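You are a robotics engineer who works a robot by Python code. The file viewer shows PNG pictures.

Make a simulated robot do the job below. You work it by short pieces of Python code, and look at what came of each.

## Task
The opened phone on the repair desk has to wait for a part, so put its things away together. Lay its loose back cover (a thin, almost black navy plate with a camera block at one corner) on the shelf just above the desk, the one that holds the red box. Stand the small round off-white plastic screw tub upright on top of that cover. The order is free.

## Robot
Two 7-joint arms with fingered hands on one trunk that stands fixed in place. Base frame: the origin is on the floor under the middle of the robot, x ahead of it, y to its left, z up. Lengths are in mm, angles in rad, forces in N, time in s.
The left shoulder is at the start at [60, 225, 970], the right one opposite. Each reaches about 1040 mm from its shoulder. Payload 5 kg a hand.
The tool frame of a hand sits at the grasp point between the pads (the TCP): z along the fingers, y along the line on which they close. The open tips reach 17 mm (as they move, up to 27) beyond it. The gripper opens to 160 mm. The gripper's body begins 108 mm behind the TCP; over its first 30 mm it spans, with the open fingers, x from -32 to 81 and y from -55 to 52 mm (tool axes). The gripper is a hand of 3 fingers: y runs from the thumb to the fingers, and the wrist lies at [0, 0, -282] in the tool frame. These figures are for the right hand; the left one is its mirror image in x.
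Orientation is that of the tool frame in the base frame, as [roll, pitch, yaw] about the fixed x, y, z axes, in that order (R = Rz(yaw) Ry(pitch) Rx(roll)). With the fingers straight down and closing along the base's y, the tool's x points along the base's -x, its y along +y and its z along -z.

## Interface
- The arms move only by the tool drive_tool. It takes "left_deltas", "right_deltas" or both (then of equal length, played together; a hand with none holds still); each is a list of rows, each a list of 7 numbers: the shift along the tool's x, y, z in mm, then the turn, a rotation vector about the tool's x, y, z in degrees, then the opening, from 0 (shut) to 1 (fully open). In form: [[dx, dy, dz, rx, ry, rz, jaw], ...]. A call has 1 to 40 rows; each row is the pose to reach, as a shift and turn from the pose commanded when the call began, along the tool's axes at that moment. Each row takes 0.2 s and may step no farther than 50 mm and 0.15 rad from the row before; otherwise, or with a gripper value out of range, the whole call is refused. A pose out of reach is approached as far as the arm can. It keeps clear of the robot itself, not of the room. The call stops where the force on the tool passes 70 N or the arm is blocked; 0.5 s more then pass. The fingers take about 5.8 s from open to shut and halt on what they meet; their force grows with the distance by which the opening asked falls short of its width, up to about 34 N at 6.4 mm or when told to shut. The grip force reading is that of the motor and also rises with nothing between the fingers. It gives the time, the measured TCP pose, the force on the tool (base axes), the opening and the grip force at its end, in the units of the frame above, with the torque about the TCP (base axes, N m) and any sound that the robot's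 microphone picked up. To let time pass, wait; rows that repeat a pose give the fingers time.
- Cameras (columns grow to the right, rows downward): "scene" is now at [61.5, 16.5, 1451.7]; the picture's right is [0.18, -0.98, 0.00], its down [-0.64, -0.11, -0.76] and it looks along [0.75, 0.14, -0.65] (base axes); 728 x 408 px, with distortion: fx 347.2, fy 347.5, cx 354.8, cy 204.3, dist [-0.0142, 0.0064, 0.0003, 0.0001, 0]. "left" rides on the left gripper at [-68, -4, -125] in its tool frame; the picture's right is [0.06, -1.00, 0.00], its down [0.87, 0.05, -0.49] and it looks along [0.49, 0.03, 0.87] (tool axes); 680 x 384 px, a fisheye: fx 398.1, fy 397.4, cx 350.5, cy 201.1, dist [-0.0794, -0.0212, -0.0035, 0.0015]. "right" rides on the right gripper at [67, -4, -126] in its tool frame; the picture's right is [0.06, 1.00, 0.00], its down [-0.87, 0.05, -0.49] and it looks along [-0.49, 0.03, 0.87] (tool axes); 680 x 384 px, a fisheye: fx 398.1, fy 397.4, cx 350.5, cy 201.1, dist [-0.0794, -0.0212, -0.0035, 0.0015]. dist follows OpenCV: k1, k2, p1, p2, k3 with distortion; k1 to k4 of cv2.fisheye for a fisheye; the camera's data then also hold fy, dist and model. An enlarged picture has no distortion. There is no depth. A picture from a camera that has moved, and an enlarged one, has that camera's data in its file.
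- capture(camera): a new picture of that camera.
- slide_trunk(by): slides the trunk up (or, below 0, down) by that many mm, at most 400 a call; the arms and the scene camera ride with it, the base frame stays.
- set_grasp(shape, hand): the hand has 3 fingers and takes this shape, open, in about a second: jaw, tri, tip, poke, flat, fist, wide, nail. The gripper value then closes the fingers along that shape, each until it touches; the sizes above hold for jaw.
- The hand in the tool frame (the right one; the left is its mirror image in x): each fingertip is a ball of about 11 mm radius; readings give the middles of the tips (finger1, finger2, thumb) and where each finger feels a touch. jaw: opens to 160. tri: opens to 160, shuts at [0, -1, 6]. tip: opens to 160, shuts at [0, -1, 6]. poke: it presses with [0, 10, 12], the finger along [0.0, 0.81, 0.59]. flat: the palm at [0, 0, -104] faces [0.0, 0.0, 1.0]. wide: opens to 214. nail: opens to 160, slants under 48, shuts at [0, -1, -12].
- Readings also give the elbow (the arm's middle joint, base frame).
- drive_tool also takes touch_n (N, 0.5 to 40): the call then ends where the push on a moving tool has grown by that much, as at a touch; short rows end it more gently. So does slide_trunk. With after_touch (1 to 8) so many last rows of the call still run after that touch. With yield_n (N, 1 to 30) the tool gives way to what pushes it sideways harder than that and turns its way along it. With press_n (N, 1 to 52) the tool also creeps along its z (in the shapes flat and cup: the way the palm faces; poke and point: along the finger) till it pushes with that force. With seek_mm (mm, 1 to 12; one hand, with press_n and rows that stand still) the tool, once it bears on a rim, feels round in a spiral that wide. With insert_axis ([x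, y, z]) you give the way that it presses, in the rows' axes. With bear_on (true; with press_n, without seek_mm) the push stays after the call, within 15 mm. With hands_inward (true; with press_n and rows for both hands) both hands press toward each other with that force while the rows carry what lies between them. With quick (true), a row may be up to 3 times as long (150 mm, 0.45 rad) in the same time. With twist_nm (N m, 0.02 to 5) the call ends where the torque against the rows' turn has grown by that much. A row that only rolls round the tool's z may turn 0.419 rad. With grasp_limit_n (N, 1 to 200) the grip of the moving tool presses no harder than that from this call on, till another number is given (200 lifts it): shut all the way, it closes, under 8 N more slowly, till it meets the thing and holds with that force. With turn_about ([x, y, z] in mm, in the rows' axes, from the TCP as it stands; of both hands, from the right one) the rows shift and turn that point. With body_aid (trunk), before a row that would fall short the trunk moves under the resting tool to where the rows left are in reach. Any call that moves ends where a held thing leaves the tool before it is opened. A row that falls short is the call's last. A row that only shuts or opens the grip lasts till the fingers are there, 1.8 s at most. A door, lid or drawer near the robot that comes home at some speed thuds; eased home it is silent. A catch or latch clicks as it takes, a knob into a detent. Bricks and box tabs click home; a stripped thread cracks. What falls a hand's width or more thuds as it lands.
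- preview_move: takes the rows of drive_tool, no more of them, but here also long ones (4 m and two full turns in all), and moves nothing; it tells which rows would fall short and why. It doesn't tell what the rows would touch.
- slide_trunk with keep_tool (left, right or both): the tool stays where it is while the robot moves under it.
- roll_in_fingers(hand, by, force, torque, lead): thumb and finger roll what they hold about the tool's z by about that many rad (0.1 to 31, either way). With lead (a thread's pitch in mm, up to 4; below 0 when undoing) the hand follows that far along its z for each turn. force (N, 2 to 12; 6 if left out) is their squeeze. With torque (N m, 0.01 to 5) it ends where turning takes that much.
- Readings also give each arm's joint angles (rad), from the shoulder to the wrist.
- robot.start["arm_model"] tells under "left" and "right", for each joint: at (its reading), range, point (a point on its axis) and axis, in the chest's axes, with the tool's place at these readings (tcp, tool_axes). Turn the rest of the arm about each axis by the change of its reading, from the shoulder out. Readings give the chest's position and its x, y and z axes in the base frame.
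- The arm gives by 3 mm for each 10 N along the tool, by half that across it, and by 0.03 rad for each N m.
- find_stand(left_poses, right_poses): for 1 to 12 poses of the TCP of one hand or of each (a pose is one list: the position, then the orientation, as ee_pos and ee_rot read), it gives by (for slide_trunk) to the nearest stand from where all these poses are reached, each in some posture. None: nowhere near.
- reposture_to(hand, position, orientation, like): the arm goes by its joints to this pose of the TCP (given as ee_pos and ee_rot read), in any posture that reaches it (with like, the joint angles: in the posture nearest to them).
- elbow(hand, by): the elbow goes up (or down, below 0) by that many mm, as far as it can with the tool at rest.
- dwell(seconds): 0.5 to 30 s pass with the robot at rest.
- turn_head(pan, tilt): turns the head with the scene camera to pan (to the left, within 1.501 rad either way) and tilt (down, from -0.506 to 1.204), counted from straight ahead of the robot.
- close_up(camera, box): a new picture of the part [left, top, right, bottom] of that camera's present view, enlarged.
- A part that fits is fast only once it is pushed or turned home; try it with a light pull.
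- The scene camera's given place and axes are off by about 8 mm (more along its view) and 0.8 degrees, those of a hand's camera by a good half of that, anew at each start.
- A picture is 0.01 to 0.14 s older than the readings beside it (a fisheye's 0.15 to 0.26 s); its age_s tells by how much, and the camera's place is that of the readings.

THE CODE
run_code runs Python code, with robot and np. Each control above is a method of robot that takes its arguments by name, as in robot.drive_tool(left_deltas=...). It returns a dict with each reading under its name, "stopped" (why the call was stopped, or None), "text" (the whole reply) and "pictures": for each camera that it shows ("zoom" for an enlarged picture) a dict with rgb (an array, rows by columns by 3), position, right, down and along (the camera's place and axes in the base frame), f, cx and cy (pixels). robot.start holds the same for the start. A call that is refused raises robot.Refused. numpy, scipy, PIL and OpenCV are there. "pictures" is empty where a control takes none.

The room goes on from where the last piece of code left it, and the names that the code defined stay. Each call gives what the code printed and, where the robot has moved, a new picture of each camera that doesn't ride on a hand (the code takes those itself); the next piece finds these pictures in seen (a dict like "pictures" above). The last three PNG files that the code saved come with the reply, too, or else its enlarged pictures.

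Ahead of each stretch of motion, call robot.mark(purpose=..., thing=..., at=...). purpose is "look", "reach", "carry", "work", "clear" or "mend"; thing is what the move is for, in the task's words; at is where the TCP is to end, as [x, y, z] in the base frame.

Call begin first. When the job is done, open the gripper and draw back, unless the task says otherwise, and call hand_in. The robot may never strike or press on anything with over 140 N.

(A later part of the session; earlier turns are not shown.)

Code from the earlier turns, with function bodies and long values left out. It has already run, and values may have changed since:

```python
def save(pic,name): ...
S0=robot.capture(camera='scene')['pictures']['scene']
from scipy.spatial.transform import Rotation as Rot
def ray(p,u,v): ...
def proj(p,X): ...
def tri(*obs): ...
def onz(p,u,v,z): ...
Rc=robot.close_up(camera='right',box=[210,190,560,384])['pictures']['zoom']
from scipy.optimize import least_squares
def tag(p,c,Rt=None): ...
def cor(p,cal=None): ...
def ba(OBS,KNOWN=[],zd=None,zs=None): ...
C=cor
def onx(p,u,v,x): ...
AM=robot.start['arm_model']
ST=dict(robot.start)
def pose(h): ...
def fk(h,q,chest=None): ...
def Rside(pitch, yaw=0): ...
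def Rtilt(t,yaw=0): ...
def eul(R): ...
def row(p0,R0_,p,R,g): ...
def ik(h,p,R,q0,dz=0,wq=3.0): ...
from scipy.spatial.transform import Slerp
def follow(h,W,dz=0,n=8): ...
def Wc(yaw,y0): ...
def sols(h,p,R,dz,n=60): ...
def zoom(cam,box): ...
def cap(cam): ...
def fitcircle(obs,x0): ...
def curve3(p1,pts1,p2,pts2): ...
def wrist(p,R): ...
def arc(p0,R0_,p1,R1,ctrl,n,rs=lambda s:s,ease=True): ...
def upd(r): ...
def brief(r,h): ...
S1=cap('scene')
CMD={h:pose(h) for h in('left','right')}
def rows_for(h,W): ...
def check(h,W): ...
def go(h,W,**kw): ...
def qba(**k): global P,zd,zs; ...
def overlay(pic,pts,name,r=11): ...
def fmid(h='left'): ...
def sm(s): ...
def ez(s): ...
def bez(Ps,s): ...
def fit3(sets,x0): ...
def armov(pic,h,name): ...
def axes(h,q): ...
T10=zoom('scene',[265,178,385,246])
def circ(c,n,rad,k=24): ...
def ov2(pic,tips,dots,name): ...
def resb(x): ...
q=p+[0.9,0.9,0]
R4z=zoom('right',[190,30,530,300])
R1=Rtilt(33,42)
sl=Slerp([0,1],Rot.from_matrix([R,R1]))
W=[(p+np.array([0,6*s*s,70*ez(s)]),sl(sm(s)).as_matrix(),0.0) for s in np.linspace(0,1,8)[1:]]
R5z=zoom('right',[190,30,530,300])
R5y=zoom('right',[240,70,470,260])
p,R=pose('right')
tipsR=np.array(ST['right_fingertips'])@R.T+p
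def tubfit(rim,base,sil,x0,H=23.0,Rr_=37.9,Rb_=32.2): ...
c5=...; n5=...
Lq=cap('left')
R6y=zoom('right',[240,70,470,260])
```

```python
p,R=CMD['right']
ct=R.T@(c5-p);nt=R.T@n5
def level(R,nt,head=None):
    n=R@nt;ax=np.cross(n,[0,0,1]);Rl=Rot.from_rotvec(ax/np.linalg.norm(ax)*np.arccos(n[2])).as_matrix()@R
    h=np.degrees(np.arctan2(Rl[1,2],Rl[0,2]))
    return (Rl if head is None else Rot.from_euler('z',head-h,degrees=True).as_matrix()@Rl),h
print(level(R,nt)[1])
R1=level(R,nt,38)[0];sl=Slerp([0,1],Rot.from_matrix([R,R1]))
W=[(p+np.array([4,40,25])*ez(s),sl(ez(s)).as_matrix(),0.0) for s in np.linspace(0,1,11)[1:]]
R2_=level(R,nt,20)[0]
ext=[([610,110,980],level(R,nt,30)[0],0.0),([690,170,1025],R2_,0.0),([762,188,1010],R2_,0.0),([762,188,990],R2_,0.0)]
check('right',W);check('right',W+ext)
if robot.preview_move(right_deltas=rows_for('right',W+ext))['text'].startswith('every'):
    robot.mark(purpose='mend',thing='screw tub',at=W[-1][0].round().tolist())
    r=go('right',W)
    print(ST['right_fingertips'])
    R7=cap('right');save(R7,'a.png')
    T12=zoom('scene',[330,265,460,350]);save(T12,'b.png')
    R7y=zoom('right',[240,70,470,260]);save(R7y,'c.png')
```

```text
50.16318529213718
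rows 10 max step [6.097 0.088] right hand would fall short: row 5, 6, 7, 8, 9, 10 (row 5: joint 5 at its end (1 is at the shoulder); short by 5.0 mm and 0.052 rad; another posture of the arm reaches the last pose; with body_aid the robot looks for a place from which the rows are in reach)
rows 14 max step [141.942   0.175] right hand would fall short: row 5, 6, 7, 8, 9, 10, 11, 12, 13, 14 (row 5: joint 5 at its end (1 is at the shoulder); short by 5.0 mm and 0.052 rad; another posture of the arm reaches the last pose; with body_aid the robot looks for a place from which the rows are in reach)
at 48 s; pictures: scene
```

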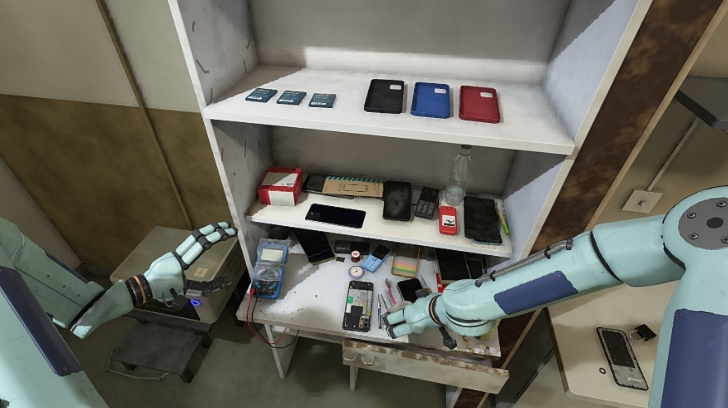

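```python
p,R=CMD['right'];Rl,h0=level(R,nt)
rv=Rot.from_matrix(Rl@R.T).as_rotvec()
def Rc_(a,head): return Rot.from_euler('z',head-h0,degrees=True).as_matrix()@Rot.from_rotvec(rv*a).as_matrix()@R
print(ST['right_elbow'])
def pv(W): return robot.preview_move(right_deltas=rows_for('right',W))['text'].split('\n')[0][:130]
for head in (0,10,20,30,50,65):
  for d in ([4,40,25],[10,100,50],[20,150,100]):
    W=[(p+np.array(d)*s,Rc_(s,h0+(head-h0)*s),0.0) for s in np.linspace(0,1,9)[1:]]
    he=min(head,25)
    ext=[([620,160,990],Rc_(1,(head+he)/2),0.0),([690,180,1025],Rc_(1,he),0.0),([762,188,1010],Rc_(1,he),0.0),([762,188,990],Rc_(1,he),0.0)]
    print(head,d,pv(W+ext))
follow('right',[(p+np.array([10,100,50])*s,Rc_(s,h0+(20-h0)*s)) for s in (0.25,0.5,0.75,1)]+[([762,188,990],Rc_(1,20))],0) if False else None
q=np.array(ST['right_joint angles'])
for s in np.linspace(0,1,9):
    q,e,pts=ik('right',p+np.array([10,100,50])*s,Rc_(s,h0+(20-h0)*s),q,182);print(q.round(2),round(e,1),pts[3].round())
```

```text
[384.2, -325.2, 1364.2]
0 [4, 40, 25] right hand would fall short: row 3, 4, 5, 6, 7, 8, 9, 10, 11, 12 (row 3: joint 5 at its end (1 is at the shoulder); short by 4.0 m
0 [10, 100, 50] right hand would fall short: row 3, 4, 5, 6, 7, 8, 9, 10, 11, 12 (row 3: joint 5 at its end (1 is at the shoulder); short by 8.0 m
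0 [20, 150, 100] right hand would fall short: row 3, 4, 5, 6, 7, 8, 9, 10, 11 (row 3: joint 5 at its end (1 is at the shoulder); short by 5.0 mm an
10 [4, 40, 25] right hand would fall short: row 3, 4, 5, 6, 7, 8, 9, 10, 11, 12 (row 3: joint 5 at its end (1 is at the shoulder); short by 3.0 m
10 [10, 100, 50] right hand would fall short: row 3, 4, 5, 6, 7, 8, 9, 10, 11, 12 (row 3: joint 5 at its end (1 is at the shoulder); short by 6.0 m
10 [20, 150, 100] right hand would fall short: row 4, 5, 6, 7, 8, 9, 10, 11, 12 (row 4: joint 5 at its end (1 is at the shoulder); short by 26.0 mm 
20 [4, 40, 25] right hand would fall short: row 4, 5, 6, 7, 8, 9, 10, 11, 12 (row 4: joint 5 at its end (1 is at the shoulder); short by 8.0 mm a
20 [10, 100, 50] right hand would fall short: row 3, 4, 5, 6, 7, 8, 9, 10, 11, 12 (row 3: joint 5 at its end (1 is at the shoulder); short by 3.0 m
20 [20, 150, 100] right hand would fall short: row 4, 5, 6, 7, 8, 9, 10, 11, 12 (row 4: joint 5 at its end (1 is at the shoulder); short by 21.0 mm 
30 [4, 40, 25] right hand would fall short: row 4, 5, 6, 7, 8, 9, 10, 11, 12 (row 4: joint 5 at its end (1 is at the shoulder); short by 6.0 mm a
30 [10, 100, 50] right hand would fall short: row 4, 5, 6, 7, 8, 9, 10, 11, 12 (row 4: joint 5 at its end (1 is at the shoulder); short by 13.0 mm 
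30 [20, 150, 100] right hand would fall short: row 4, 5, 6, 7, 8, 9, 10, 11, 12 (row 4: joint 5 at its end (1 is at the shoulder); short by 13.0 mm 
50 [4, 40, 25] right hand would fall short: row 9, 10, 11, 12 (row 9: joint 2, 5 at its end (1 is at the shoulder); short by 161.0 mm and 0.209 r
50 [10, 100, 50] right hand would fall short: row 7, 8, 9, 10, 11, 12 (row 7: joint 2, 5 at its end (1 is at the shoulder); short by 8.0 mm and 0.0
50 [20, 150, 100] right hand would fall short: row 6, 7, 8, 9, 10, 11, 12 (row 6: joint 5 at its end (1 is at the shoulder); short by 11.0 mm and 0.
65 [4, 40, 25] right hand would fall short: row 9, 10, 11, 12 (row 9: joint 2, 5 at its end (1 is at the shoulder); short by 59.0 mm and 0.122 ra
65 [10, 100, 50] right hand would fall short: row 9, 10, 11, 12 (row 9: joint 2, 5 at its end (1 is at the shoulder); short by 47.0 mm and 0.14 rad
65 [20, 150, 100] right hand would fall short: row 9, 10, 11, 12 (row 9: joint 5 at its end (1 is at the shoulder); short by 26.0 mm and 0.157 rad; 
[ 0.12  0.86  0.35  2.19 -2.6   0.45  0.05] 0.0 [ 387. -328. 1364.]
[ 0.2   0.9   0.46  2.23 -2.75  0.59  0.13] 0.0 [ 393. -347. 1343.]
[ 0.33  0.99  0.62  2.27 -2.83  0.79  0.06] 0.1 [ 402. -377. 1301.]
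[ 0.6   1.28  0.97  2.28 -2.83  1.13 -0.38] 8.5 [ 401. -438. 1173.]
[ 0.55  1.25  0.97  2.27 -2.83  1.14 -0.28] 30.3 [ 408. -424. 1190.]
[ 0.4   1.15  0.88  2.26 -2.83  1.13 -0.06] 51.9 [ 419. -385. 1241.]
[-0.08  0.96  0.48  2.24 -2.83  1.12  0.47] 69.5 [ 407. -250. 1356.]
[-1.08  1.17 -0.4   2.23 -2.83  1.12  1.47] 69.1 [ 254.   45. 1380.]
[-1.42  1.51 -0.69  2.22 -2.83  1.11  2.02] 49.4 [ 143.  148. 1281.]
at 48 s; pictures: scene
```

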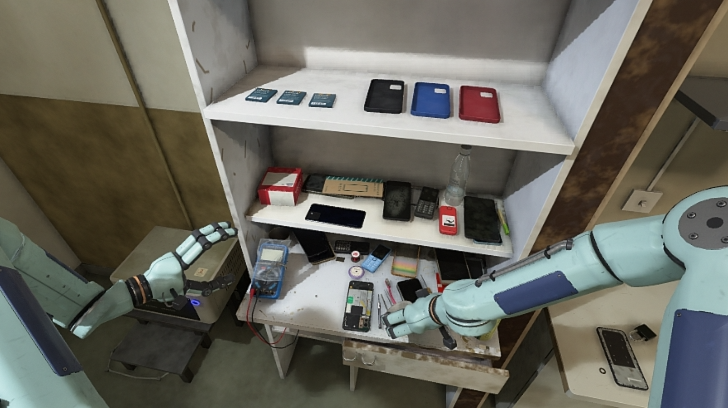

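```python
q0=np.array(ST['right_joint angles']);chest=np.array([0,0.5,969+182])
def jpath(q1,n=11):
    out=[]
    for s in np.linspace(0,1,n):
        t,Rq,pts=fk('right',q0+(q1-q0)*s,chest);out.append((t,np.degrees(np.arccos(np.clip((Rq@nt)[2],-1,1)))))
    return out
for name,pp,head in (('final',[762,188,990],22),('mid',[600,70,930],40),('mid',[650,140,1020],25)):
    print(name,pp,head)
    for m,q,pts in sols('right',pp,Rc_(1,head),182,50):
        if q[5]<0 and m>0.1 and q[1]>0:
            J=jpath(q);print(round(m,2),q.round(2),pts[3].round(),[int(j[1]) for j in J],J[5][0].round())
```

```text
final [762, 188, 990] 22
0.16 [-1.37  1.9  -1.47  1.7  -0.13 -0.82  0.59] [ 175.  162. 1150.] [37, 47, 58, 65, 68, 65, 57, 45, 31, 15, 0] [ 496. -102.  645.]
0.51 [-1.27  1.55 -1.12  1.7   0.04 -0.7  -0.1 ] [ 214.  129. 1270.] [37, 45, 52, 58, 60, 58, 52, 43, 30, 16, 0] [527.  -9. 706.]
0.58 [-1.22  1.48 -1.03  1.7   0.11 -0.69 -0.27] [ 228.  114. 1294.] [37, 44, 51, 56, 58, 56, 50, 41, 30, 15, 0] [534.  10. 722.]
0.66 [-1.17  1.4  -0.93  1.7   0.18 -0.68 -0.46] [ 244.   95. 1316.] [37, 44, 50, 54, 55, 53, 48, 40, 28, 15, 0] [540.  31. 740.]
0.75 [-1.1   1.31 -0.8   1.7   0.27 -0.69 -0.68] [ 265.   68. 1338.] [37, 43, 49, 52, 53, 50, 45, 37, 26, 14, 0] [546.  54. 762.]
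0.77 [-1.07  1.29 -0.75  1.7   0.31 -0.7  -0.76] [ 273.   58. 1345.] [37, 43, 48, 51, 52, 49, 44, 36, 26, 13, 0] [548.  63. 770.]
0.87 [-0.55  1.09 -0.02  1.7   0.62 -0.89 -1.62] [ 378.  -93. 1361.] [37, 40, 41, 40, 37, 33, 27, 21, 14, 7, 0] [563. 162. 877.]
0.87 [-0.47  1.09  0.1   1.7   0.65 -0.93 -1.72] [ 392. -115. 1352.] [37, 40, 40, 39, 35, 30, 25, 19, 12, 6, 0] [563. 175. 892.]
0.87 [-0.42  1.1   0.16  1.7   0.66 -0.95 -1.77] [ 399. -126. 1346.] [37, 40, 40, 38, 34, 29, 23, 18, 12, 6, 0] [562. 182. 899.]
0.87 [-0.31  1.12  0.31  1.7   0.68 -1.   -1.89] [ 416. -154. 1328.] [37, 39, 38, 36, 31, 26, 21, 16, 12, 6, 0] [561. 197. 918.]
0.87 [-0.31  1.12  0.31  1.7   0.69 -1.01 -1.9 ] [ 416. -155. 1327.] [37, 39, 38, 36, 31, 26, 21, 16, 12, 6, 0] [561. 198. 919.]
0.87 [-0.25  1.14  0.4   1.7   0.69 -1.04 -1.96] [ 424. -169. 1315.] [37, 39, 38, 34, 30, 24, 20, 16, 12, 7, 0] [559. 207. 929.]
0.87 [-0.17  1.17  0.51  1.7   0.7  -1.08 -2.05] [ 435. -188. 1296.] [37, 38, 37, 33, 28, 22, 18, 16, 13, 8, 0] [557. 218. 943.]
mid [600, 70, 930] 40
0.26 [-1.23  1.64 -1.12  2.3   0.37 -1.84  0.18] [ 225.  134. 1234.] [37, 47, 59, 68, 73, 73, 67, 56, 40, 21, 0] [325.  36. 710.]
0.26 [-0.99  1.28 -0.83  2.3   0.2  -1.67 -0.37] [ 299.   39. 1342.] [37, 45, 52, 57, 60, 59, 55, 46, 34, 18, 0] [368.  74. 776.]
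0.26 [-0.77  1.11 -0.59  2.31  0.12 -1.55 -0.71] [ 343.  -46. 1376.] [37, 43, 48, 51, 52, 51, 46, 39, 28, 15, 0] [392.  89. 813.]
0.26 [-0.77  1.11 -0.58  2.31  0.12 -1.55 -0.71] [ 343.  -47. 1377.] [37, 43, 48, 51, 52, 50, 46, 39, 28, 15, 0] [392.  89. 814.]
0.26 [-0.72  1.08 -0.53  2.31  0.1  -1.52 -0.78] [ 351.  -65. 1380.] [37, 43, 47, 50, 51, 49, 45, 37, 27, 15, 0] [397.  92. 821.]
0.26 [-0.7   1.07 -0.51  2.31  0.1  -1.51 -0.8 ] [ 354.  -70. 1381.] [37, 43, 47, 50, 50, 48, 44, 37, 27, 14, 0] [398.  92. 823.]
0.26 [ 0.04  0.99  0.27  2.31  0.08 -1.24 -1.64] [ 416. -292. 1327.] [37, 40, 40, 39, 36, 32, 27, 22, 16, 9, 0] [430. 119. 889.]
0.26 [ 0.24  1.06  0.49  2.3   0.11 -1.18 -1.89] [ 421. -348. 1283.] [37, 39, 39, 36, 32, 28, 24, 20, 15, 8, 0] [431. 128. 901.]
0.26 [ 0.26  1.07  0.51  2.3   0.12 -1.17 -1.92] [ 421. -353. 1278.] [37, 39, 39, 36, 32, 28, 23, 19, 15, 8, 0] [431. 129. 903.]
0.26 [ 0.32  1.1   0.58  2.3   0.14 -1.16 -2.  ] [ 421. -368. 1261.] [37, 39, 39, 36, 31, 26, 22, 19, 14, 8, 0] [431. 132. 906.]
0.26 [ 0.41  1.16  0.67  2.3   0.17 -1.14 -2.14] [ 419. -391. 1232.] [37, 39, 38, 35, 30, 25, 21, 18, 14, 8, 0] [430. 138. 911.]
0.26 [ 0.62  1.36  0.91  2.3   0.29 -1.1  -2.54] [ 402. -438. 1136.] [37, 39, 37, 32, 26, 21, 19, 18, 16, 9, 0] [424. 158. 926.]
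mid [650, 140, 1020] 25
0.43 [-1.21  1.09 -0.76  2.14  0.33 -0.97 -0.7 ] [ 217.   36. 1417.] [37, 44, 49, 53, 54, 52, 47, 39, 28, 14, 0] [450.  78. 801.]
0.43 [-1.01  0.96 -0.51  2.14  0.45 -1.   -1.  ] [ 263.  -26. 1438.] [37, 43, 47, 49, 48, 45, 40, 33, 23, 12, 0] [462. 110. 840.]
0.43 [-0.55  0.87  0.03  2.14  0.62 -1.13 -1.47] [ 343. -138. 1426.] [37, 40, 42, 41, 39, 35, 30, 24, 17, 9, 0] [473. 162. 909.]
0.43 [-0.14  0.96  0.51  2.14  0.73 -1.29 -1.84] [ 403. -229. 1364.] [37, 39, 38, 36, 32, 28, 25, 22, 17, 10, 0] [472. 200. 965.]
0.43 [-0.11  0.98  0.55  2.14  0.73 -1.3  -1.87] [ 408. -237. 1355.] [37, 39, 38, 35, 31, 28, 25, 22, 17, 10, 0] [471. 204. 970.]
0.43 [ 0.16  1.2   0.9   2.14  0.78 -1.46 -2.18] [ 442. -298. 1257.] [37, 38, 35, 31, 27, 25, 26, 26, 22, 13, 0] [ 461.  234. 1013.]
0.43 [ 0.35  1.51  1.19  2.14  0.78 -1.63 -2.5 ] [ 450. -325. 1126.] [37, 37, 32, 26, 24, 28, 33, 34, 28, 16, 0] [ 441.  264. 1055.]
at 48 s; pictures: none, as the robot has not moved
```

```python
rg=np.array(AM['right']['range'])
def ik_free(pp,Rr_,q_,dz,q3):
    ch=np.array([0,0.5,969+dz])
    def res(q):
        t,Rq,pts=fk('right',q,ch);return np.concatenate([t-pp,300*Rot.from_matrix(Rq@Rr_.T).as_rotvec(),[100*(q[2]-q3)]])
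    lo=np.full(7,-6.);lo[5]=0;s=least_squares(res,q_,bounds=(lo,np.full(7,6.)));return s.x,np.linalg.norm(s.fun),fk('right',s.x,ch)[2][3]
for pp,heads in (([762,188,990],(22,35)),([670,170,1025],(30,45)),([600,100,950],(50,65))):
  for head in heads:
    for dz in (182,90,0,-80):
        out=[]
        for q3 in (0.0,0.4,0.8,1.2):
            q,e,el=ik_free(np.array(pp,float),Rc_(1,head),np.array([-0.3,1.1,q3,1.8,-2.6,0.8,0.5]),dz,q3);out.append(f"q2 {q[1]:.2f} q5 {q[4]:.2f} q6 {q[5]:.2f} ez {el[2]:.0f}"+('!' if e>1 else ''))
        print(pp,head,dz,' | '.join(out))
```

```text
[762, 188, 990] 22 182 q2 1.09 q5 -2.98 q6 0.89 ez 1360 | q2 1.14 q5 -3.00 q6 1.04 ez 1315 | q2 1.31 q5 -3.10 q6 1.20 ez 1229 | q2 1.63 q5 -3.27 q6 1.36 ez 1098
[762, 188, 990] 22 90 q2 0.92 q5 -2.79 q6 0.74 ez 1322 | q2 0.97 q5 -2.78 q6 0.91 ez 1285 | q2 1.13 q5 -2.86 q6 1.12 ez 1214 | q2 1.41 q5 -3.05 q6 1.36 ez 1098
[762, 188, 990] 22 0 q2 0.79 q5 -2.51 q6 0.60 ez 1271 | q2 0.83 q5 -2.52 q6 0.79 ez 1241 | q2 0.97 q5 -2.61 q6 1.02 ez 1185 | q2 1.22 q5 -2.81 q6 1.30 ez 1089
[762, 188, 990] 22 -80 q2 0.71 q5 -2.15 q6 0.50 ez 1214 | q2 0.74 q5 -2.23 q6 0.71 ez 1190 | q2 0.86 q5 -2.37 q6 0.95 ez 1144 | q2 1.08 q5 -2.60 q6 1.25 ez 1066
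[762, 188, 990] 35 182 q2 1.05 q5 -3.38 q6 0.75 ez 1360 | q2 1.10 q5 -3.22 q6 0.77 ez 1315 | q2 1.27 q5 -3.10 q6 0.84 ez 1231 | q2 1.58 q5 -3.06 q6 1.00 ez 1101
[762, 188, 990] 35 90 q2 0.89 q5 -3.25 q6 0.57 ez 1323 | q2 0.93 q5 -3.01 q6 0.63 ez 1285 | q2 1.08 q5 -2.86 q6 0.76 ez 1216 | q2 1.37 q5 -2.85 q6 0.98 ez 1101
[762, 188, 990] 35 0 q2 0.76 q5 -3.05 q6 0.37 ez 1271 | q2 0.80 q5 -2.70 q6 0.47 ez 1241 | q2 0.93 q5 -2.56 q6 0.66 ez 1186 | q2 1.18 q5 -2.61 q6 0.93 ez 1091
[762, 188, 990] 35 -80 q2 0.67 q5 -2.58 q6 0.19 ez 1214 | q2 0.70 q5 -2.23 q6 0.36 ez 1190 | q2 0.82 q5 -2.22 q6 0.59 ez 1145 | q2 1.04 q5 -2.36 q6 0.89 ez 1068
[670, 170, 1025] 30 182 q2 0.89 q5 -3.19 q6 0.99 ez 1421 | q2 0.94 q5 -3.13 q6 1.08 ez 1377 | q2 1.13 q5 -3.13 q6 1.22 ez 1289 | q2 1.50 q5 -3.23 q6 1.43 ez 1132
[670, 170, 1025] 30 90 q2 0.71 q5 -3.00 q6 0.77 ez 1379 | q2 0.75 q5 -2.90 q6 0.89 ez 1347 | q2 0.90 q5 -2.87 q6 1.06 ez 1284 | q2 1.21 q5 -2.95 q6 1.34 ez 1161
[670, 170, 1025] 30 0 q2 0.56 q5 -2.71 q6 0.55 ez 1321 | q2 0.60 q5 -2.60 q6 0.69 ez 1298 | q2 0.72 q5 -2.57 q6 0.89 ez 1253 | q2 0.98 q5 -2.66 q6 1.19 ez 1163
[670, 170, 1025] 30 -80 q2 0.47 q5 -2.27 q6 0.41 ez 1257 | q2 0.50 q5 -2.22 q6 0.57 ez 1239 | q2 0.60 q5 -2.26 q6 0.77 ez 1206 | q2 0.82 q5 -2.40 q6 1.08 ez 1139
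[670, 170, 1025] 45 182 q2 0.86 q5 -3.66 q6 0.83 ez 1416 | q2 0.91 q5 -3.44 q6 0.76 ez 1372 | q2 1.08 q5 -3.18 q6 0.77 ez 1289 | q2 1.44 q5 -2.97 q6 0.94 ez 1141
[670, 170, 1025] 45 90 q2 0.68 q5 -3.59 q6 0.61 ez 1374 | q2 0.72 q5 -3.28 q6 0.57 ez 1342 | q2 0.86 q5 -2.95 q6 0.63 ez 1280 | q2 1.16 q5 -2.74 q6 0.85 ez 1163
[670, 170, 1025] 45 0 q2 0.54 q5 -3.55 q6 0.36 ez 1316 | q2 0.57 q5 -3.06 q6 0.34 ez 1292 | q2 0.69 q5 -2.62 q6 0.45 ez 1248 | q2 0.94 q5 -2.45 q6 0.73 ez 1162
[670, 170, 1025] 45 -80 q2 0.45 q5 -3.71 q6 0.13 ez 1253 | q2 0.48 q5 -2.47 q6 0.15 ez 1234 | q2 0.57 q5 -2.10 q6 0.34 ez 1201 | q2 0.79 q5 -2.11 q6 0.64 ez 1136
[600, 100, 950] 50 182 q2 0.91 q5 -3.97 q6 1.12 ez 1379 | q2 0.97 q5 -3.80 q6 0.94 ez 1325 | q2 1.18 q5 -3.48 q6 0.81 ez 1219 | q2 1.64 q5 -3.03 q6 0.90 ez 1025
[600, 100, 950] 50 90 q2 0.68 q5 -3.91 q6 0.92 ez 1358 | q2 0.72 q5 -3.70 q6 0.79 ez 1320 | q2 0.88 q5 -3.37 q6 0.71 ez 1247 | q2 1.25 q5 -2.94 q6 0.83 ez 1096
[600, 100, 950] 50 0 q2 0.47 q5 -3.89 q6 0.67 ez 1315 | q2 0.50 q5 -3.66 q6 0.57 ez 1291 | q2 0.62 q5 -3.28 q6 0.52 ez 1245 | q2 0.90 q5 -2.77 q6 0.64 ez 1144
[600, 100, 950] 50 -80 q2 0.32 q5 -3.99 q6 0.44 ez 1259 | q2 0.35 q5 -3.73 q6 0.36 ez 1243 | q2 0.43 q5 -3.23 q6 0.31 ez 1215 | q2 0.65 q5 -2.54 q6 0.43 ez 1150
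[600, 100, 950] 65 182 q2 0.90 q5 -4.44 q6 0.95 ez 1369 | q2 0.96 q5 -4.30 q6 0.64 ez 1319 | q2 1.15 q5 -3.76 q6 0.32 ez 1224 | q2 1.54 q5 -2.40 q6 0.47 ez 1058
[600, 100, 950] 65 90 q2 0.69 q5 -4.49 q6 0.84 ez 1343 | q2 0.74 q5 -4.36 q6 0.58 ez 1306 | q2 0.89 q5 -3.95 q6 0.30 ez 1236 | q2 1.23 q5 -2.38 q6 0.35 ez 1099
[600, 100, 950] 65 0 q2 0.51 q5 -4.62 q6 0.72 ez 1300 | q2 0.54 q5 -4.56 q6 0.51 ez 1273 | q2 0.66 q5 -4.37 q6 0.25 ez 1225 | q2 0.94 q5 -2.14 q6 0.19 ez 1126
[600, 100, 950] 65 -80 q2 0.38 q5 -4.84 q6 0.64 ez 1245 | q2 0.41 q5 -4.87 q6 0.48 ez 1226 | q2 0.50 q5 -4.97 q6 0.27 ez 1193 | q2 0.72 q5 -0.95 q6 0.11 ez 1123
at 48 s; pictures: none, as the robot has not moved
```

```python
p,R=CMD['right']
def stage1(dh,pw,hend,n=12):
    W=[]
    for s in np.linspace(0,1,n+1)[1:]:
        e=ez(s);a,h=bez([[0,h0],[pw,h0+dh],[0.6,h0+dh],[1,hend]],e)
        W.append((p+np.array([8,70,35])*e,Rc_(a,h),0.0))
    return W
ext=[([590,90,920],Rc_(1,48),0.0),([610,130,980],Rc_(1,38),0.0),([690,180,1025],Rc_(1,25),0.0),([762,188,1010],Rc_(1,22),0.0),([762,188,990],Rc_(1,22),0.0)]
for dh in (15,22,30,38):
    print(dh,[(pw,pv(stage1(dh,pw,58)+ext).replace('right hand would fall short: ','')[:9]) for pw in (0,0.05,0.1,0.15,0.2,0.25,0.3,0.4)])
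q=q0.copy()
for w in stage1(30,0.15,58)+ext:
    q,e,pts=ik('right',np.array(w[0],float),w[1],q,182,wq=8);print(q.round(2),round(e,1),pts[3].round())
```

```text
15 [(0, 'row 13, 1'), (0.05, 'row 13, 1'), (0.1, 'row 13, 1'), (0.15, 'row 13, 1'), (0.2, 'row 13, 1'), (0.25, 'row 13, 1'), (0.3, 'row 13, 1'), (0.4, 'row 13, 1')]
22 [(0, 'row 13, 1'), (0.05, 'row 13, 1'), (0.1, 'row 13, 1'), (0.15, 'row 13, 1'), (0.2, 'row 13, 1'), (0.25, 'row 13, 1'), (0.3, 'row 13, 1'), (0.4, 'row 13, 1')]
30 [(0, 'row 13, 1'), (0.05, 'row 13, 1'), (0.1, 'row 13, 1'), (0.15, 'row 13, 1'), (0.2, 'row 13, 1'), (0.25, 'row 13, 1'), (0.3, 'row 13, 1'), (0.4, 'row 13, 1')]
38 [(0, 'every row'), (0.05, 'every row'), (0.1, 'every row'), (0.15, 'every row'), (0.2, 'every row'), (0.25, 'row 13, 1'), (0.3, 'row 13, 1'), (0.4, 'row 13, 1')]
[ 0.14  0.86  0.36  2.18 -2.62  0.38  0.02] 0.0 [ 386. -335. 1362.]
[ 0.17  0.86  0.37  2.16 -2.66  0.3  -0.  ] 0.0 [ 385. -345. 1357.]
[ 0.22  0.87  0.4   2.13 -2.7   0.2  -0.02] 0.0 [ 385. -359. 1349.]
[ 0.29  0.89  0.45  2.1  -2.73  0.12 -0.05] 0.1 [ 386. -376. 1334.]
[ 0.37  0.93  0.51  2.07 -2.77  0.05 -0.07] 0.1 [ 386. -396. 1314.]
[ 0.45  0.98  0.59  2.06 -2.79  0.01 -0.1 ] 0.1 [ 386. -418. 1289.]
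[ 0.54  1.05  0.67  2.05 -2.83  0.02 -0.12] 0.1 [ 383. -441. 1257.]
[ 0.64  1.13  0.76  2.07 -2.83  0.07 -0.19] 0.1 [ 378. -464. 1219.]
[ 0.73  1.23  0.85  2.09 -2.83  0.16 -0.3 ] 0.2 [ 368. -484. 1173.]
[ 0.82  1.36  0.94  2.13 -2.83  0.28 -0.43] 0.2 [ 354. -499. 1118.]
[ 0.9   1.49  1.02  2.16 -2.83  0.41 -0.58] 0.3 [ 335. -505. 1060.]
[ 0.97  1.62  1.08  2.18 -2.83  0.51 -0.73] 0.3 [ 315. -503. 1009.]
[ 0.98  2.03  1.38  2.22 -2.83  1.03 -1.24] 20.6 [ 292. -419.  884.]
[ 0.58  1.48  1.29  2.16 -2.83  1.09 -0.53] 58.6 [ 416. -410. 1109.]
[-0.38  0.95  0.32  1.91 -2.83  1.01  0.67] 24.3 [ 377. -162. 1392.]
[-0.48  1.05  0.12  1.68 -2.83  0.87  0.84] 13.0 [ 383. -117. 1367.]
[-0.55  1.08  0.03  1.66 -2.83  0.85  0.93] 17.6 [ 378.  -93. 1363.]
at 48 s; pictures: scene
```

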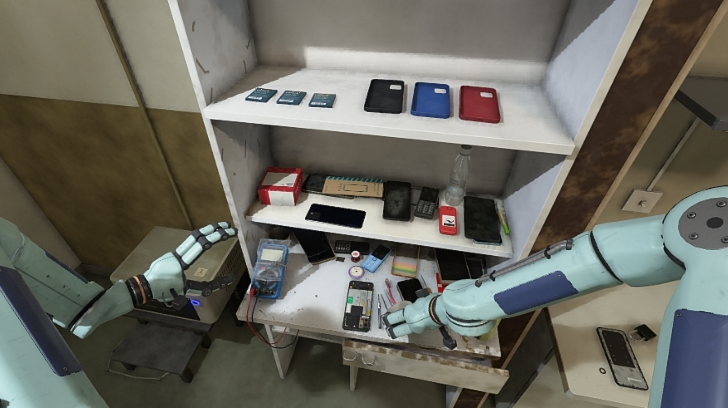

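```python
can=tri((C(Rc),96,86),(C(S0),528,225),(C(S1),502,282));print('can top',can)
W=stage1(42,0.1,58,14);check('right',W);print(pv(W+ext))
q=q0.copy()
for pp,Rk,g in W:
    w=wrist(pp,Rk);cam=pp+Rk@[75,0,-126];q,e,pts=ik('right',np.array(pp,float),Rk,q,182,wq=8)
    dcan=lambda X:round(np.linalg.norm(X-[can[0][0],can[0][1],min(X[2],can[0][2])]))
    print(pp.round(),'wrist',w.round(),dcan(w),'cam',cam.round(),dcan(cam),'tilt',round(np.degrees(np.arccos(min(1,(Rk@nt)[2])))),q.round(2),pts[3].round())
```

```text
can top (array([ 620.4, -230. ,  969.4]), [1.6, 1.1, 2.0])
rows 14 max step [7.271 0.113] every row is in reach
every row is in reach
[571. -14. 850.] wrist [ 465. -128. 1084.] 219 cam [ 481. -110.  913.] 184 tilt 37 [ 0.13  0.85  0.34  2.18 -2.61  0.37  0.02] [ 385. -332. 1364.]
[572. -11. 851.] wrist [ 476. -138. 1084.] 206 cam [ 491. -116.  913.] 172 tilt 36 [ 0.14  0.85  0.34  2.15 -2.63  0.26 -0.01] [ 384. -338. 1363.]
[572.  -6. 854.] wrist [ 490. -149. 1082.] 191 cam [ 503. -121.  912.] 160 tilt 35 [ 0.17  0.85  0.34  2.11 -2.66  0.13 -0.04] [ 384. -346. 1359.]
[573.  -1. 856.] wrist [ 505. -159. 1079.] 174 cam [ 516. -125.  910.] 148 tilt 32 [ 0.21  0.87  0.35  2.07 -2.68  0.01 -0.07] [ 385. -355. 1350.]
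[574.   5. 859.] wrist [ 519. -169. 1074.] 158 cam [ 528. -125.  907.] 140 tilt 30 [ 0.25  0.89  0.39  2.02 -2.7  -0.1  -0.09] [ 388. -367. 1338.]
[574.  12. 863.] wrist [ 531. -177. 1067.] 143 cam [ 536. -124.  903.] 135 tilt 27 [ 0.31  0.92  0.43  1.98 -2.71 -0.18 -0.11] [ 390. -381. 1322.]
[575.  18. 866.] wrist [ 538. -185. 1058.] 129 cam [ 541. -121.  897.] 135 tilt 23 [ 0.37  0.96  0.49  1.95 -2.7  -0.23 -0.14] [ 392. -397. 1302.]
[576.  25. 869.] wrist [ 538. -191. 1047.] 120 cam [ 541. -116.  891.] 139 tilt 19 [ 0.45  1.01  0.56  1.95 -2.7  -0.24 -0.17] [ 391. -416. 1279.]
[577.  31. 872.] wrist [ 530. -195. 1034.] 117 cam [ 536. -109.  884.] 147 tilt 15 [ 0.53  1.07  0.64  1.96 -2.7  -0.19 -0.21] [ 388. -438. 1251.]
[577.  37. 875.] wrist [ 516. -196. 1021.] 122 cam [ 527. -101.  877.] 159 tilt 11 [ 0.63  1.14  0.74  2.   -2.73 -0.09 -0.26] [ 380. -461. 1215.]
[578.  42. 878.] wrist [ 496. -194. 1009.] 135 cam [517. -91. 871.] 173 tilt 7 [ 0.72  1.23  0.84  2.05 -2.79  0.05 -0.31] [ 369. -483. 1172.]
[578.  47. 880.] wrist [ 475. -187.  998.] 155 cam [506. -80. 866.] 189 tilt 4 [ 0.81  1.35  0.92  2.1  -2.83  0.21 -0.4 ] [ 355. -498. 1122.]
[579.  50. 882.] wrist [ 455. -179.  989.] 175 cam [496. -69. 862.] 203 tilt 2 [ 0.9   1.48  1.01  2.15 -2.83  0.37 -0.56] [ 336. -505. 1065.]
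[579.  53. 883.] wrist [ 439. -171.  983.] 191 cam [489. -60. 859.] 214 tilt 0 [ 0.97  1.62  1.08  2.18 -2.83  0.51 -0.73] [ 315. -503. 1009.]
at 48 s; pictures: scene
```

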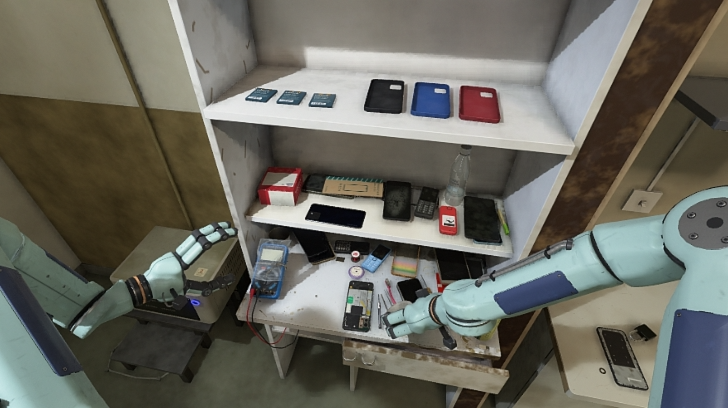

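```python
robot.mark(purpose='mend',thing='screw tub',at=W[-1][0].round().tolist())
r=go('right',W)
print(ST['right_fingertips'],ST['right_elbow'])
R7=cap('right');save(R7,'a.png')
T12=zoom('scene',[335,255,425,315]);save(T12,'b.png')
R7y=zoom('right',[240,70,470,260]);save(R7y,'c.png')
```

```text
t 51.4 stop None pos [578.7  50.5 884. ] rot [2.619, 1.156, -2.693] F [-1.6, 0.4, -0.4] w 58.1 ff 7.0
  tips [[545.6, 75.6, 876.3], [557.7, 78.7, 903.1], [613.1, 29.2, 874.3]] q [0.993, 1.662, 1.11, 2.19, -2.773, 0.541, -0.834] chest [-0.4, 0.9, 1149.9]
  > right_touch: [[10.2, 30.6, 6.0], [-8.8, 37.0, 17.0], [-2.0, -31.4, 6.3]]
  > right joints allow a turn about the tool's z of: [4.538, -2.269]
  asked [579.2  53.1 883.3]
[[14.7, 39.1, 6.1], [-14.8, 36.8, 5.2], [0.1, -41.5, 3.6]] [305.6, -500.2, 990.0]
at 51 s; pictures: scene, a.png, b.png, c.png
```

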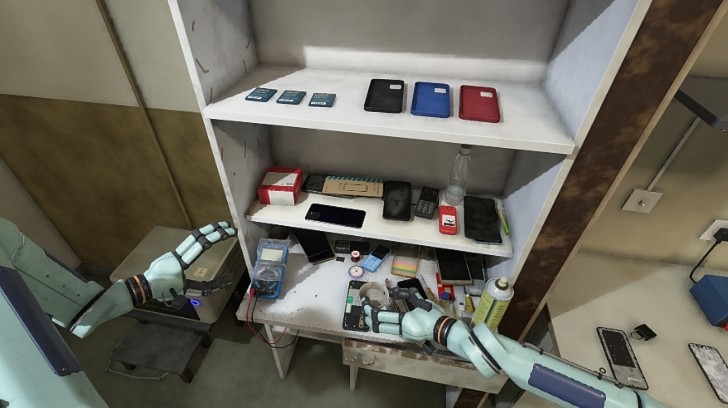

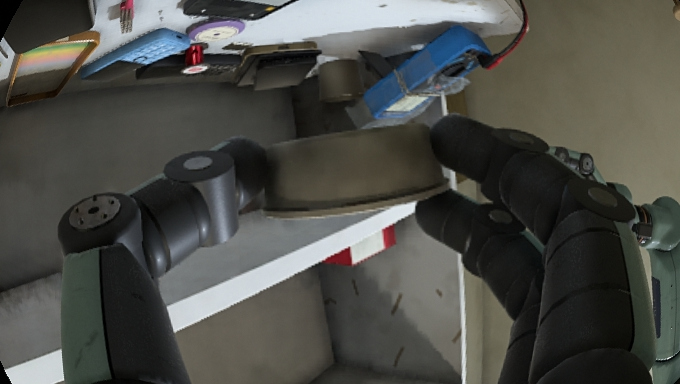

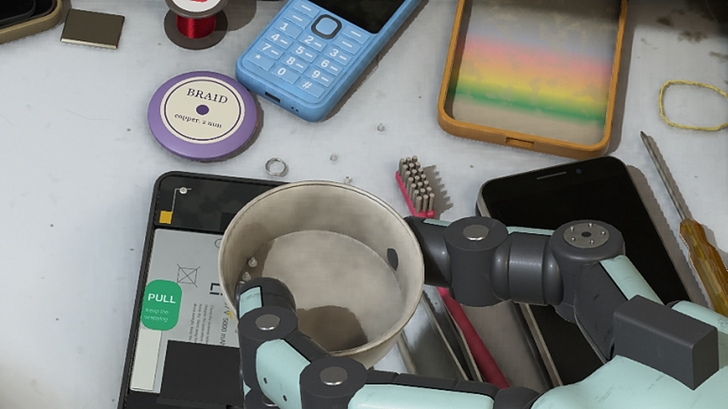

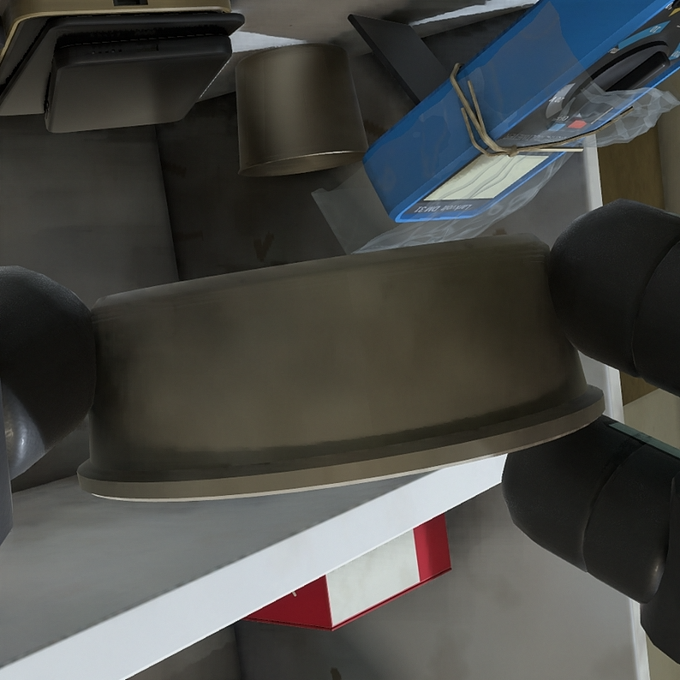

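```python
Rlev,hl=Rl,h0
def RH(head): return Rot.from_euler('z',head-hl,degrees=True).as_matrix()@Rlev
p,R=CMD['right'];q0=np.array(ST['right_joint angles'])
tipsR=np.array(ST['right_fingertips'])@R.T+p
rim12=[(T12,*t) for t in [(218,262),(232,217),(270,188),(318,180),(375,195),(412,228),(425,270),(412,315),(375,346)]]
c7,n7=tubfit([(R7y,*t) for t in [(78,489),(130,500),(200,501),(300,491),(400,475),(500,452),(570,430),(605,410)]]+rim12*3,[(R7y,*t) for t in [(97,299),(200,277),(300,260),(400,245),(480,235),(540,235)]],[(R7y,'r',-1,77,485),(R7y,'r',1,605,408)],[*(p+R@ct),0.01,0.01])
print('tool frame',(R.T@(c7-p)).round(1),(R.T@n7).round(3),'old',ct.round(1),nt.round(3),'tips h',((tipsR-(c7-23*n7))@n7).round(1))
def carry(hend,n=16,pw=2):
    return [(bez([p,[585,80,980],[640,150,1050],[762,186,1010]],ez(s)),RH(58+(hend-58)*ez(s)**pw),0.0) for s in np.linspace(0,1,n+1)[1:]]+[(np.array([762,186,990.]),RH(hend),0.0)]
for hend in (22,30,38): print(hend,robot.preview_move(right_deltas=rows_for('right',carry(hend)))['text'].split('\n')[0])
for dz in (60,0,-40):
    q=q0.copy();print('dz',dz)
    for d in np.linspace(182,dz,6): q,e,pts=ik('right',p,R,q,d,wq=8)
    print(q.round(2),round(e,1),pts[3].round())
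    for i,w in enumerate(carry(28)):
        q,e,pts=ik('right',w[0],w[1],q,dz,wq=8)
        if i%4==0: print('  ',q.round(2),round(e,1),pts[3].round())
```

```text
[588.4  65.  887.6] [0.02  0.033 0.999] tilt 2.2 rms 4.81
tool frame [-9.3  1.5 15. ] [-0.928  0.205 -0.313] old [-8.2  0.8 10. ] [-0.914  0.201 -0.353] tips h [11.2 38.3  9. ]
22 right hand would fall short: row 8, 9, 10, 11, 12, 13, 14, 15, 16, 17 (row 8: joint 5 at its end (1 is at the shoulder); short by 5.0 mm and 0.017 rad; another posture of the arm reaches the last pose; with body_aid the robot looks for a place from which the rows are in reach)
30 right hand would fall short: row 10, 11, 12, 13, 14, 15, 16, 17 (row 10: joint 5 at its end (1 is at the shoulder); short by 23.0 mm and 0.052 rad; another posture of the arm reaches the last pose; with body_aid the robot looks for a place from which the rows are in reach)
38 right hand would fall short: row 12, 13, 14, 15, 16, 17 (row 12: joint 5 at its end (1 is at the shoulder); short by 8.0 mm and 0.017 rad; another posture of the arm reaches the last pose; with body_aid the robot looks for a place from which the rows are in reach)
dz 60
[ 0.91  1.45  1.31  2.29 -2.59  0.65 -0.76] 0.0 [ 335. -513.  966.]
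   [ 0.89  1.43  1.32  2.29 -2.57  0.66 -0.76] 0.0 [ 339. -511.  975.]
   [ 0.77  1.36  1.42  2.25 -2.53  0.77 -0.7 ] 0.0 [ 370. -483. 1017.]
   [ 0.54  1.32  1.45  2.11 -2.63  0.98 -0.59] 0.0 [ 414. -416. 1059.]
   [ 0.31  1.34  1.38  1.87 -2.81  1.17 -0.48] 0.0 [ 446. -331. 1078.]
   [ 0.12  1.21  1.07  1.72 -2.83  1.08 -0.13] 0.7 [ 444. -279. 1141.]
dz 0
[ 0.87  1.33  1.41  2.3  -2.45  0.66 -0.74] 0.1 [ 341. -514.  959.]
   [ 0.86  1.31  1.42  2.29 -2.42  0.67 -0.74] 0.0 [ 344. -511.  969.]
   [ 0.74  1.23  1.5   2.23 -2.37  0.75 -0.69] 0.0 [ 367. -482. 1014.]
   [ 0.51  1.18  1.5   2.06 -2.46  0.94 -0.58] 0.0 [ 405. -414. 1059.]
   [ 0.26  1.2   1.38  1.82 -2.64  1.12 -0.47] 0.0 [ 434. -328. 1079.]
   [ 0.15  1.27  1.28  1.68 -2.77  1.2  -0.4 ] 0.0 [ 447. -283. 1065.]
dz -40
[ 0.85  1.25  1.48  2.29 -2.34  0.66 -0.75] 0.1 [ 340. -514.  954.]
   [ 0.84  1.23  1.49  2.28 -2.31  0.66 -0.75] 0.0 [ 342. -511.  964.]
   [ 0.72  1.15  1.55  2.2  -2.24  0.74 -0.71] 0.0 [ 362. -480. 1010.]
   [ 0.49  1.09  1.52  2.02 -2.33  0.9  -0.6 ] 0.0 [ 394. -412. 1056.]
   [ 0.23  1.11  1.37  1.77 -2.52  1.08 -0.48] 0.0 [ 422. -325. 1075.]
   [ 0.12  1.18  1.27  1.64 -2.66  1.16 -0.41] 0.0 [ 437. -280. 1062.]
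at 51 s; pictures: scene
```

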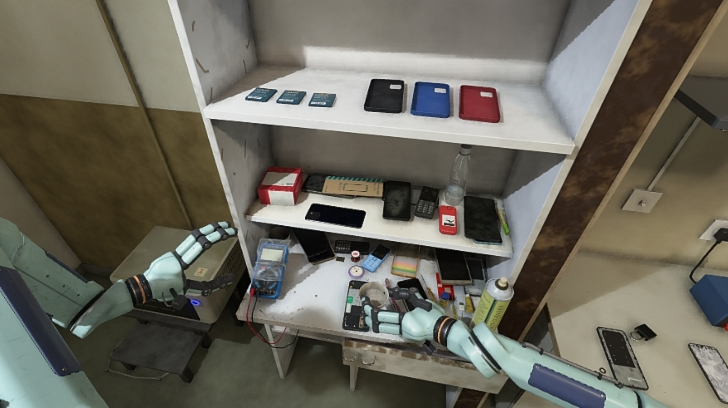

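```python
robot.mark(purpose='carry',thing='screw tub',at=[757,183,992])
r=upd(robot.slide_trunk(by=-210,keep_tool='both'));brief(r,'right');print(ST['left_ee_pos'],ST['right_elbow'])
CMD={h:pose(h) for h in('left','right')}
p,R=CMD['right'];q0=np.array(ST['right_joint angles'])
for hend in (20,25,30): print(hend,robot.preview_move(right_deltas=rows_for('right',carry(hend)))['text'].split('\n')[0])
S2=cap('scene');u,v=proj(C(S2),p+R@ct)[0]
T13=zoom('scene',[u-35,v-22,u+35,v+22]);save(T13,'b.png')
u,v=proj(C(S2),[770,190,975])[0];boxS=[u-70,v-45,u+70,v+34]
T14=zoom('scene',boxS);save(T14,'a.png')
R8y=zoom('right',[240,70,470,260]);save(R8y,'c.png')
```

```text
t 55.1 stop None pos [578.6  51.  884.2] rot [2.619, 1.157, -2.695] F [0.3, -0.1, 0.7] w 56.1 ff 7.3
  tips [[545.6, 76.1, 876.5], [558.4, 79.3, 903.5], [613.6, 31.1, 874.0]] q [0.855, 1.276, 1.452, 2.293, -2.382, 0.663, -0.733] chest [0.3, -0.5, 941.2]
  > right_touch: [[10.8, 31.1, 6.5], -, [-0.7, -31.9, 6.9]]
[561.5, 422.6, 986.7] [341.8, -513.2, 955.5]
20 every row is in reach
25 every row is in reach
30 every row is in reach
at 55 s; pictures: scene, b.png, a.png, c.png
```

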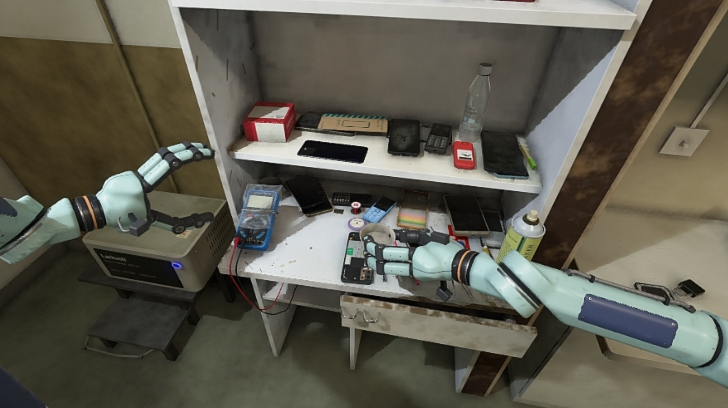

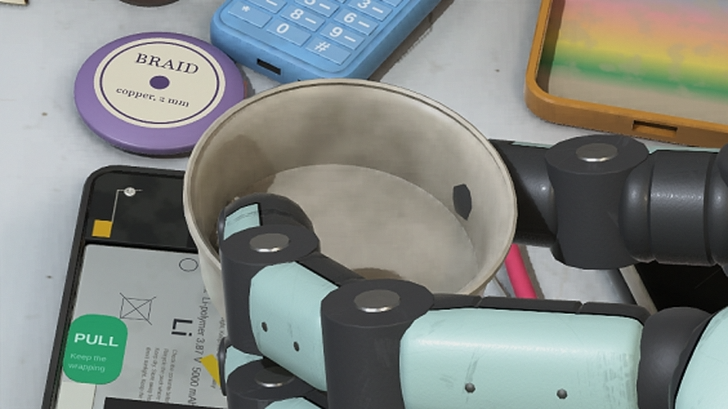

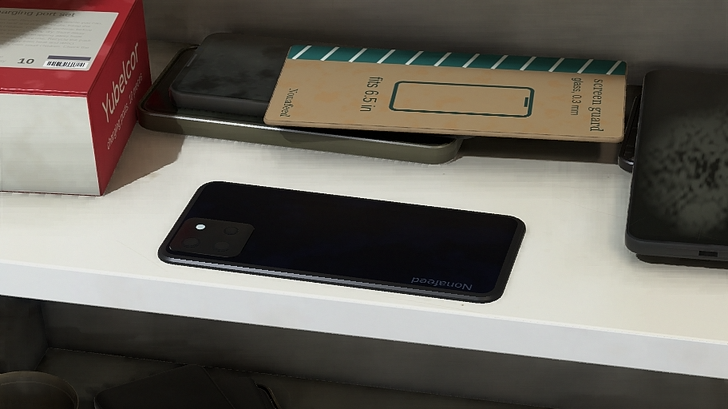

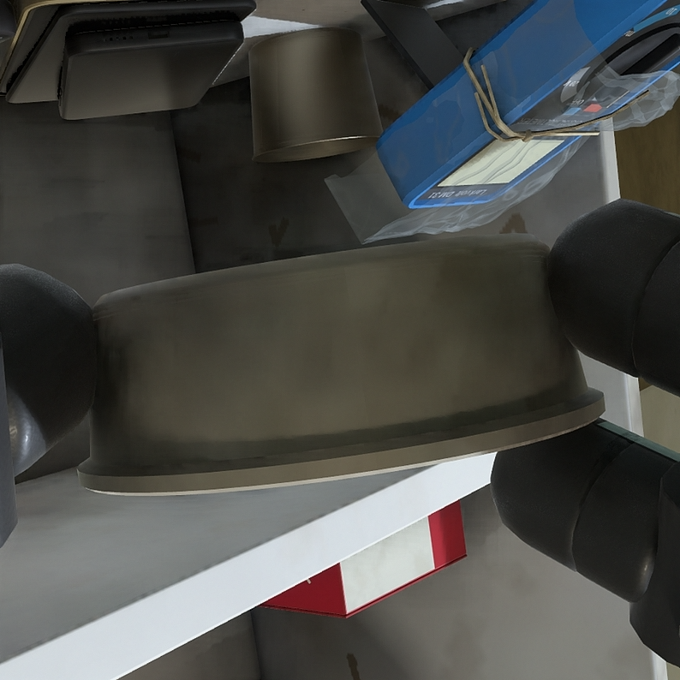

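```python
tipsR=np.array(ST['right_fingertips'])@R.T+p
rim13=[(T13,*t) for t in [(183,190),(200,140),(250,98),(335,78),(420,94),(485,137),(517,205),(503,260),(470,294),(200,250)]]
c8,n8=tubfit([(R8y,*t) for t in [(78,485),(130,494),(200,494),(300,484),(400,469),(500,450),(570,430),(605,412)]]+rim13*2,[(R8y,*t) for t in [(100,299),(200,274),(300,255),(400,241),(480,234),(535,236)]],[(R8y,'r',-1,77,482),(R8y,'r',1,605,408)],[*c7,0.01,0.01])
ct8,nt8=R.T@(c8-p),R.T@n8;print(ct8.round(1),nt8.round(3),((tipsR-(c8-23*n8))@n8).round(1))
cov=[onz(C(T14),u,v,972.5) for u,v in [(204,180),(530,218),(495,301),(154,256)]];print(cov,np.mean(cov,0))
cov2=[onz(C(T10),u,v,972.5) for u,v in [(284,150),(615,197),(583,305),(238,249)]];print(np.mean(cov2,0))
Rf=RH(24);pf=np.array([768.5,188,0])-Rf@ct8;pf[2]=1004
W=[(bez([p,[585,80,985],[650,150,1075],pf],ez(s)),RH(58+(24-58)*sm(ez(s))**1.5),0.0) for s in np.linspace(0,1,19)[1:]]
print([w[0].round().tolist() for w in W]);check('right',W+[(pf-[0,0,14],Rf,0.0)])
if pv(W+[(pf-[0,0,14],Rf,0.0)]).startswith('every'):
    robot.mark(purpose='carry',thing='screw tub',at=[round(pf[0]),round(pf[1]),993])
    r=go('right',W)
    T15=zoom('scene',boxS);save(T15,'a.png')
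    L10=cap('left');u,v=proj(C(L10),[768,188,990])[0];print(u,v);save(L10,'b.png')
    R9y=zoom('right',[200,50,510,280]);save(R9y,'c.png')
```

```text
[589.4  65.  888.5] [0.015 0.021 1.   ] tilt 1.4 rms 5.88
[-10.3   0.6  15. ] [-0.924  0.201 -0.325] [10.5 37.9  8.1]
[array([808.4, 279.9, 972.5]), array([803.5, 118. , 972.5]), array([730.3, 122.6, 972.5]), array([737.3, 282.5, 972.5])] [769.875 200.75  972.5  ]
[769.95 200.85 972.5 ]
[[579.0, 53.0, 893.0], [581.0, 57.0, 904.0], [583.0, 62.0, 917.0], [586.0, 68.0, 932.0], [592.0, 76.0, 949.0], [598.0, 85.0, 965.0], [607.0, 94.0, 981.0], [617.0, 105.0, 996.0], [629.0, 115.0, 1009.0], [643.0, 126.0, 1018.0], [658.0, 137.0, 1025.0], [673.0, 147.0, 1029.0], [689.0, 156.0, 1029.0], [705.0, 164.0, 1027.0], [719.0, 170.0, 1022.0], [732.0, 176.0, 1016.0], [743.0, 180.0, 1010.0], [752.0, 182.0, 1004.0]]
rows 19 max step [20.789  0.073] every row is in reach
t 59.0 stop None pos [ 751.6  183.6 1003.2] rot [2.631, 1.149, 3.018] F [0.5, 0.0, -0.2] w 56.3 ff 6.4
  tips [[737.7, 222.7, 995.4], [750.4, 218.4, 1022.4], [769.9, 147.7, 993.0]] q [0.068, 1.115, 1.201, 1.669, -2.667, 1.223, -0.312] chest [0.4, -0.3, 938.6]
  > right_touch: [[10.8, 30.6, 6.4], -, [-1.4, -32.8, 7.1]]
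  > right joints allow a turn about the tool's z of: [3.491, -4.538]
  asked [ 751.7  182.4 1004. ]
273.4687570228436 -0.3624620841497972
at 59 s; pictures: scene, a.png, b.png, c.png
```

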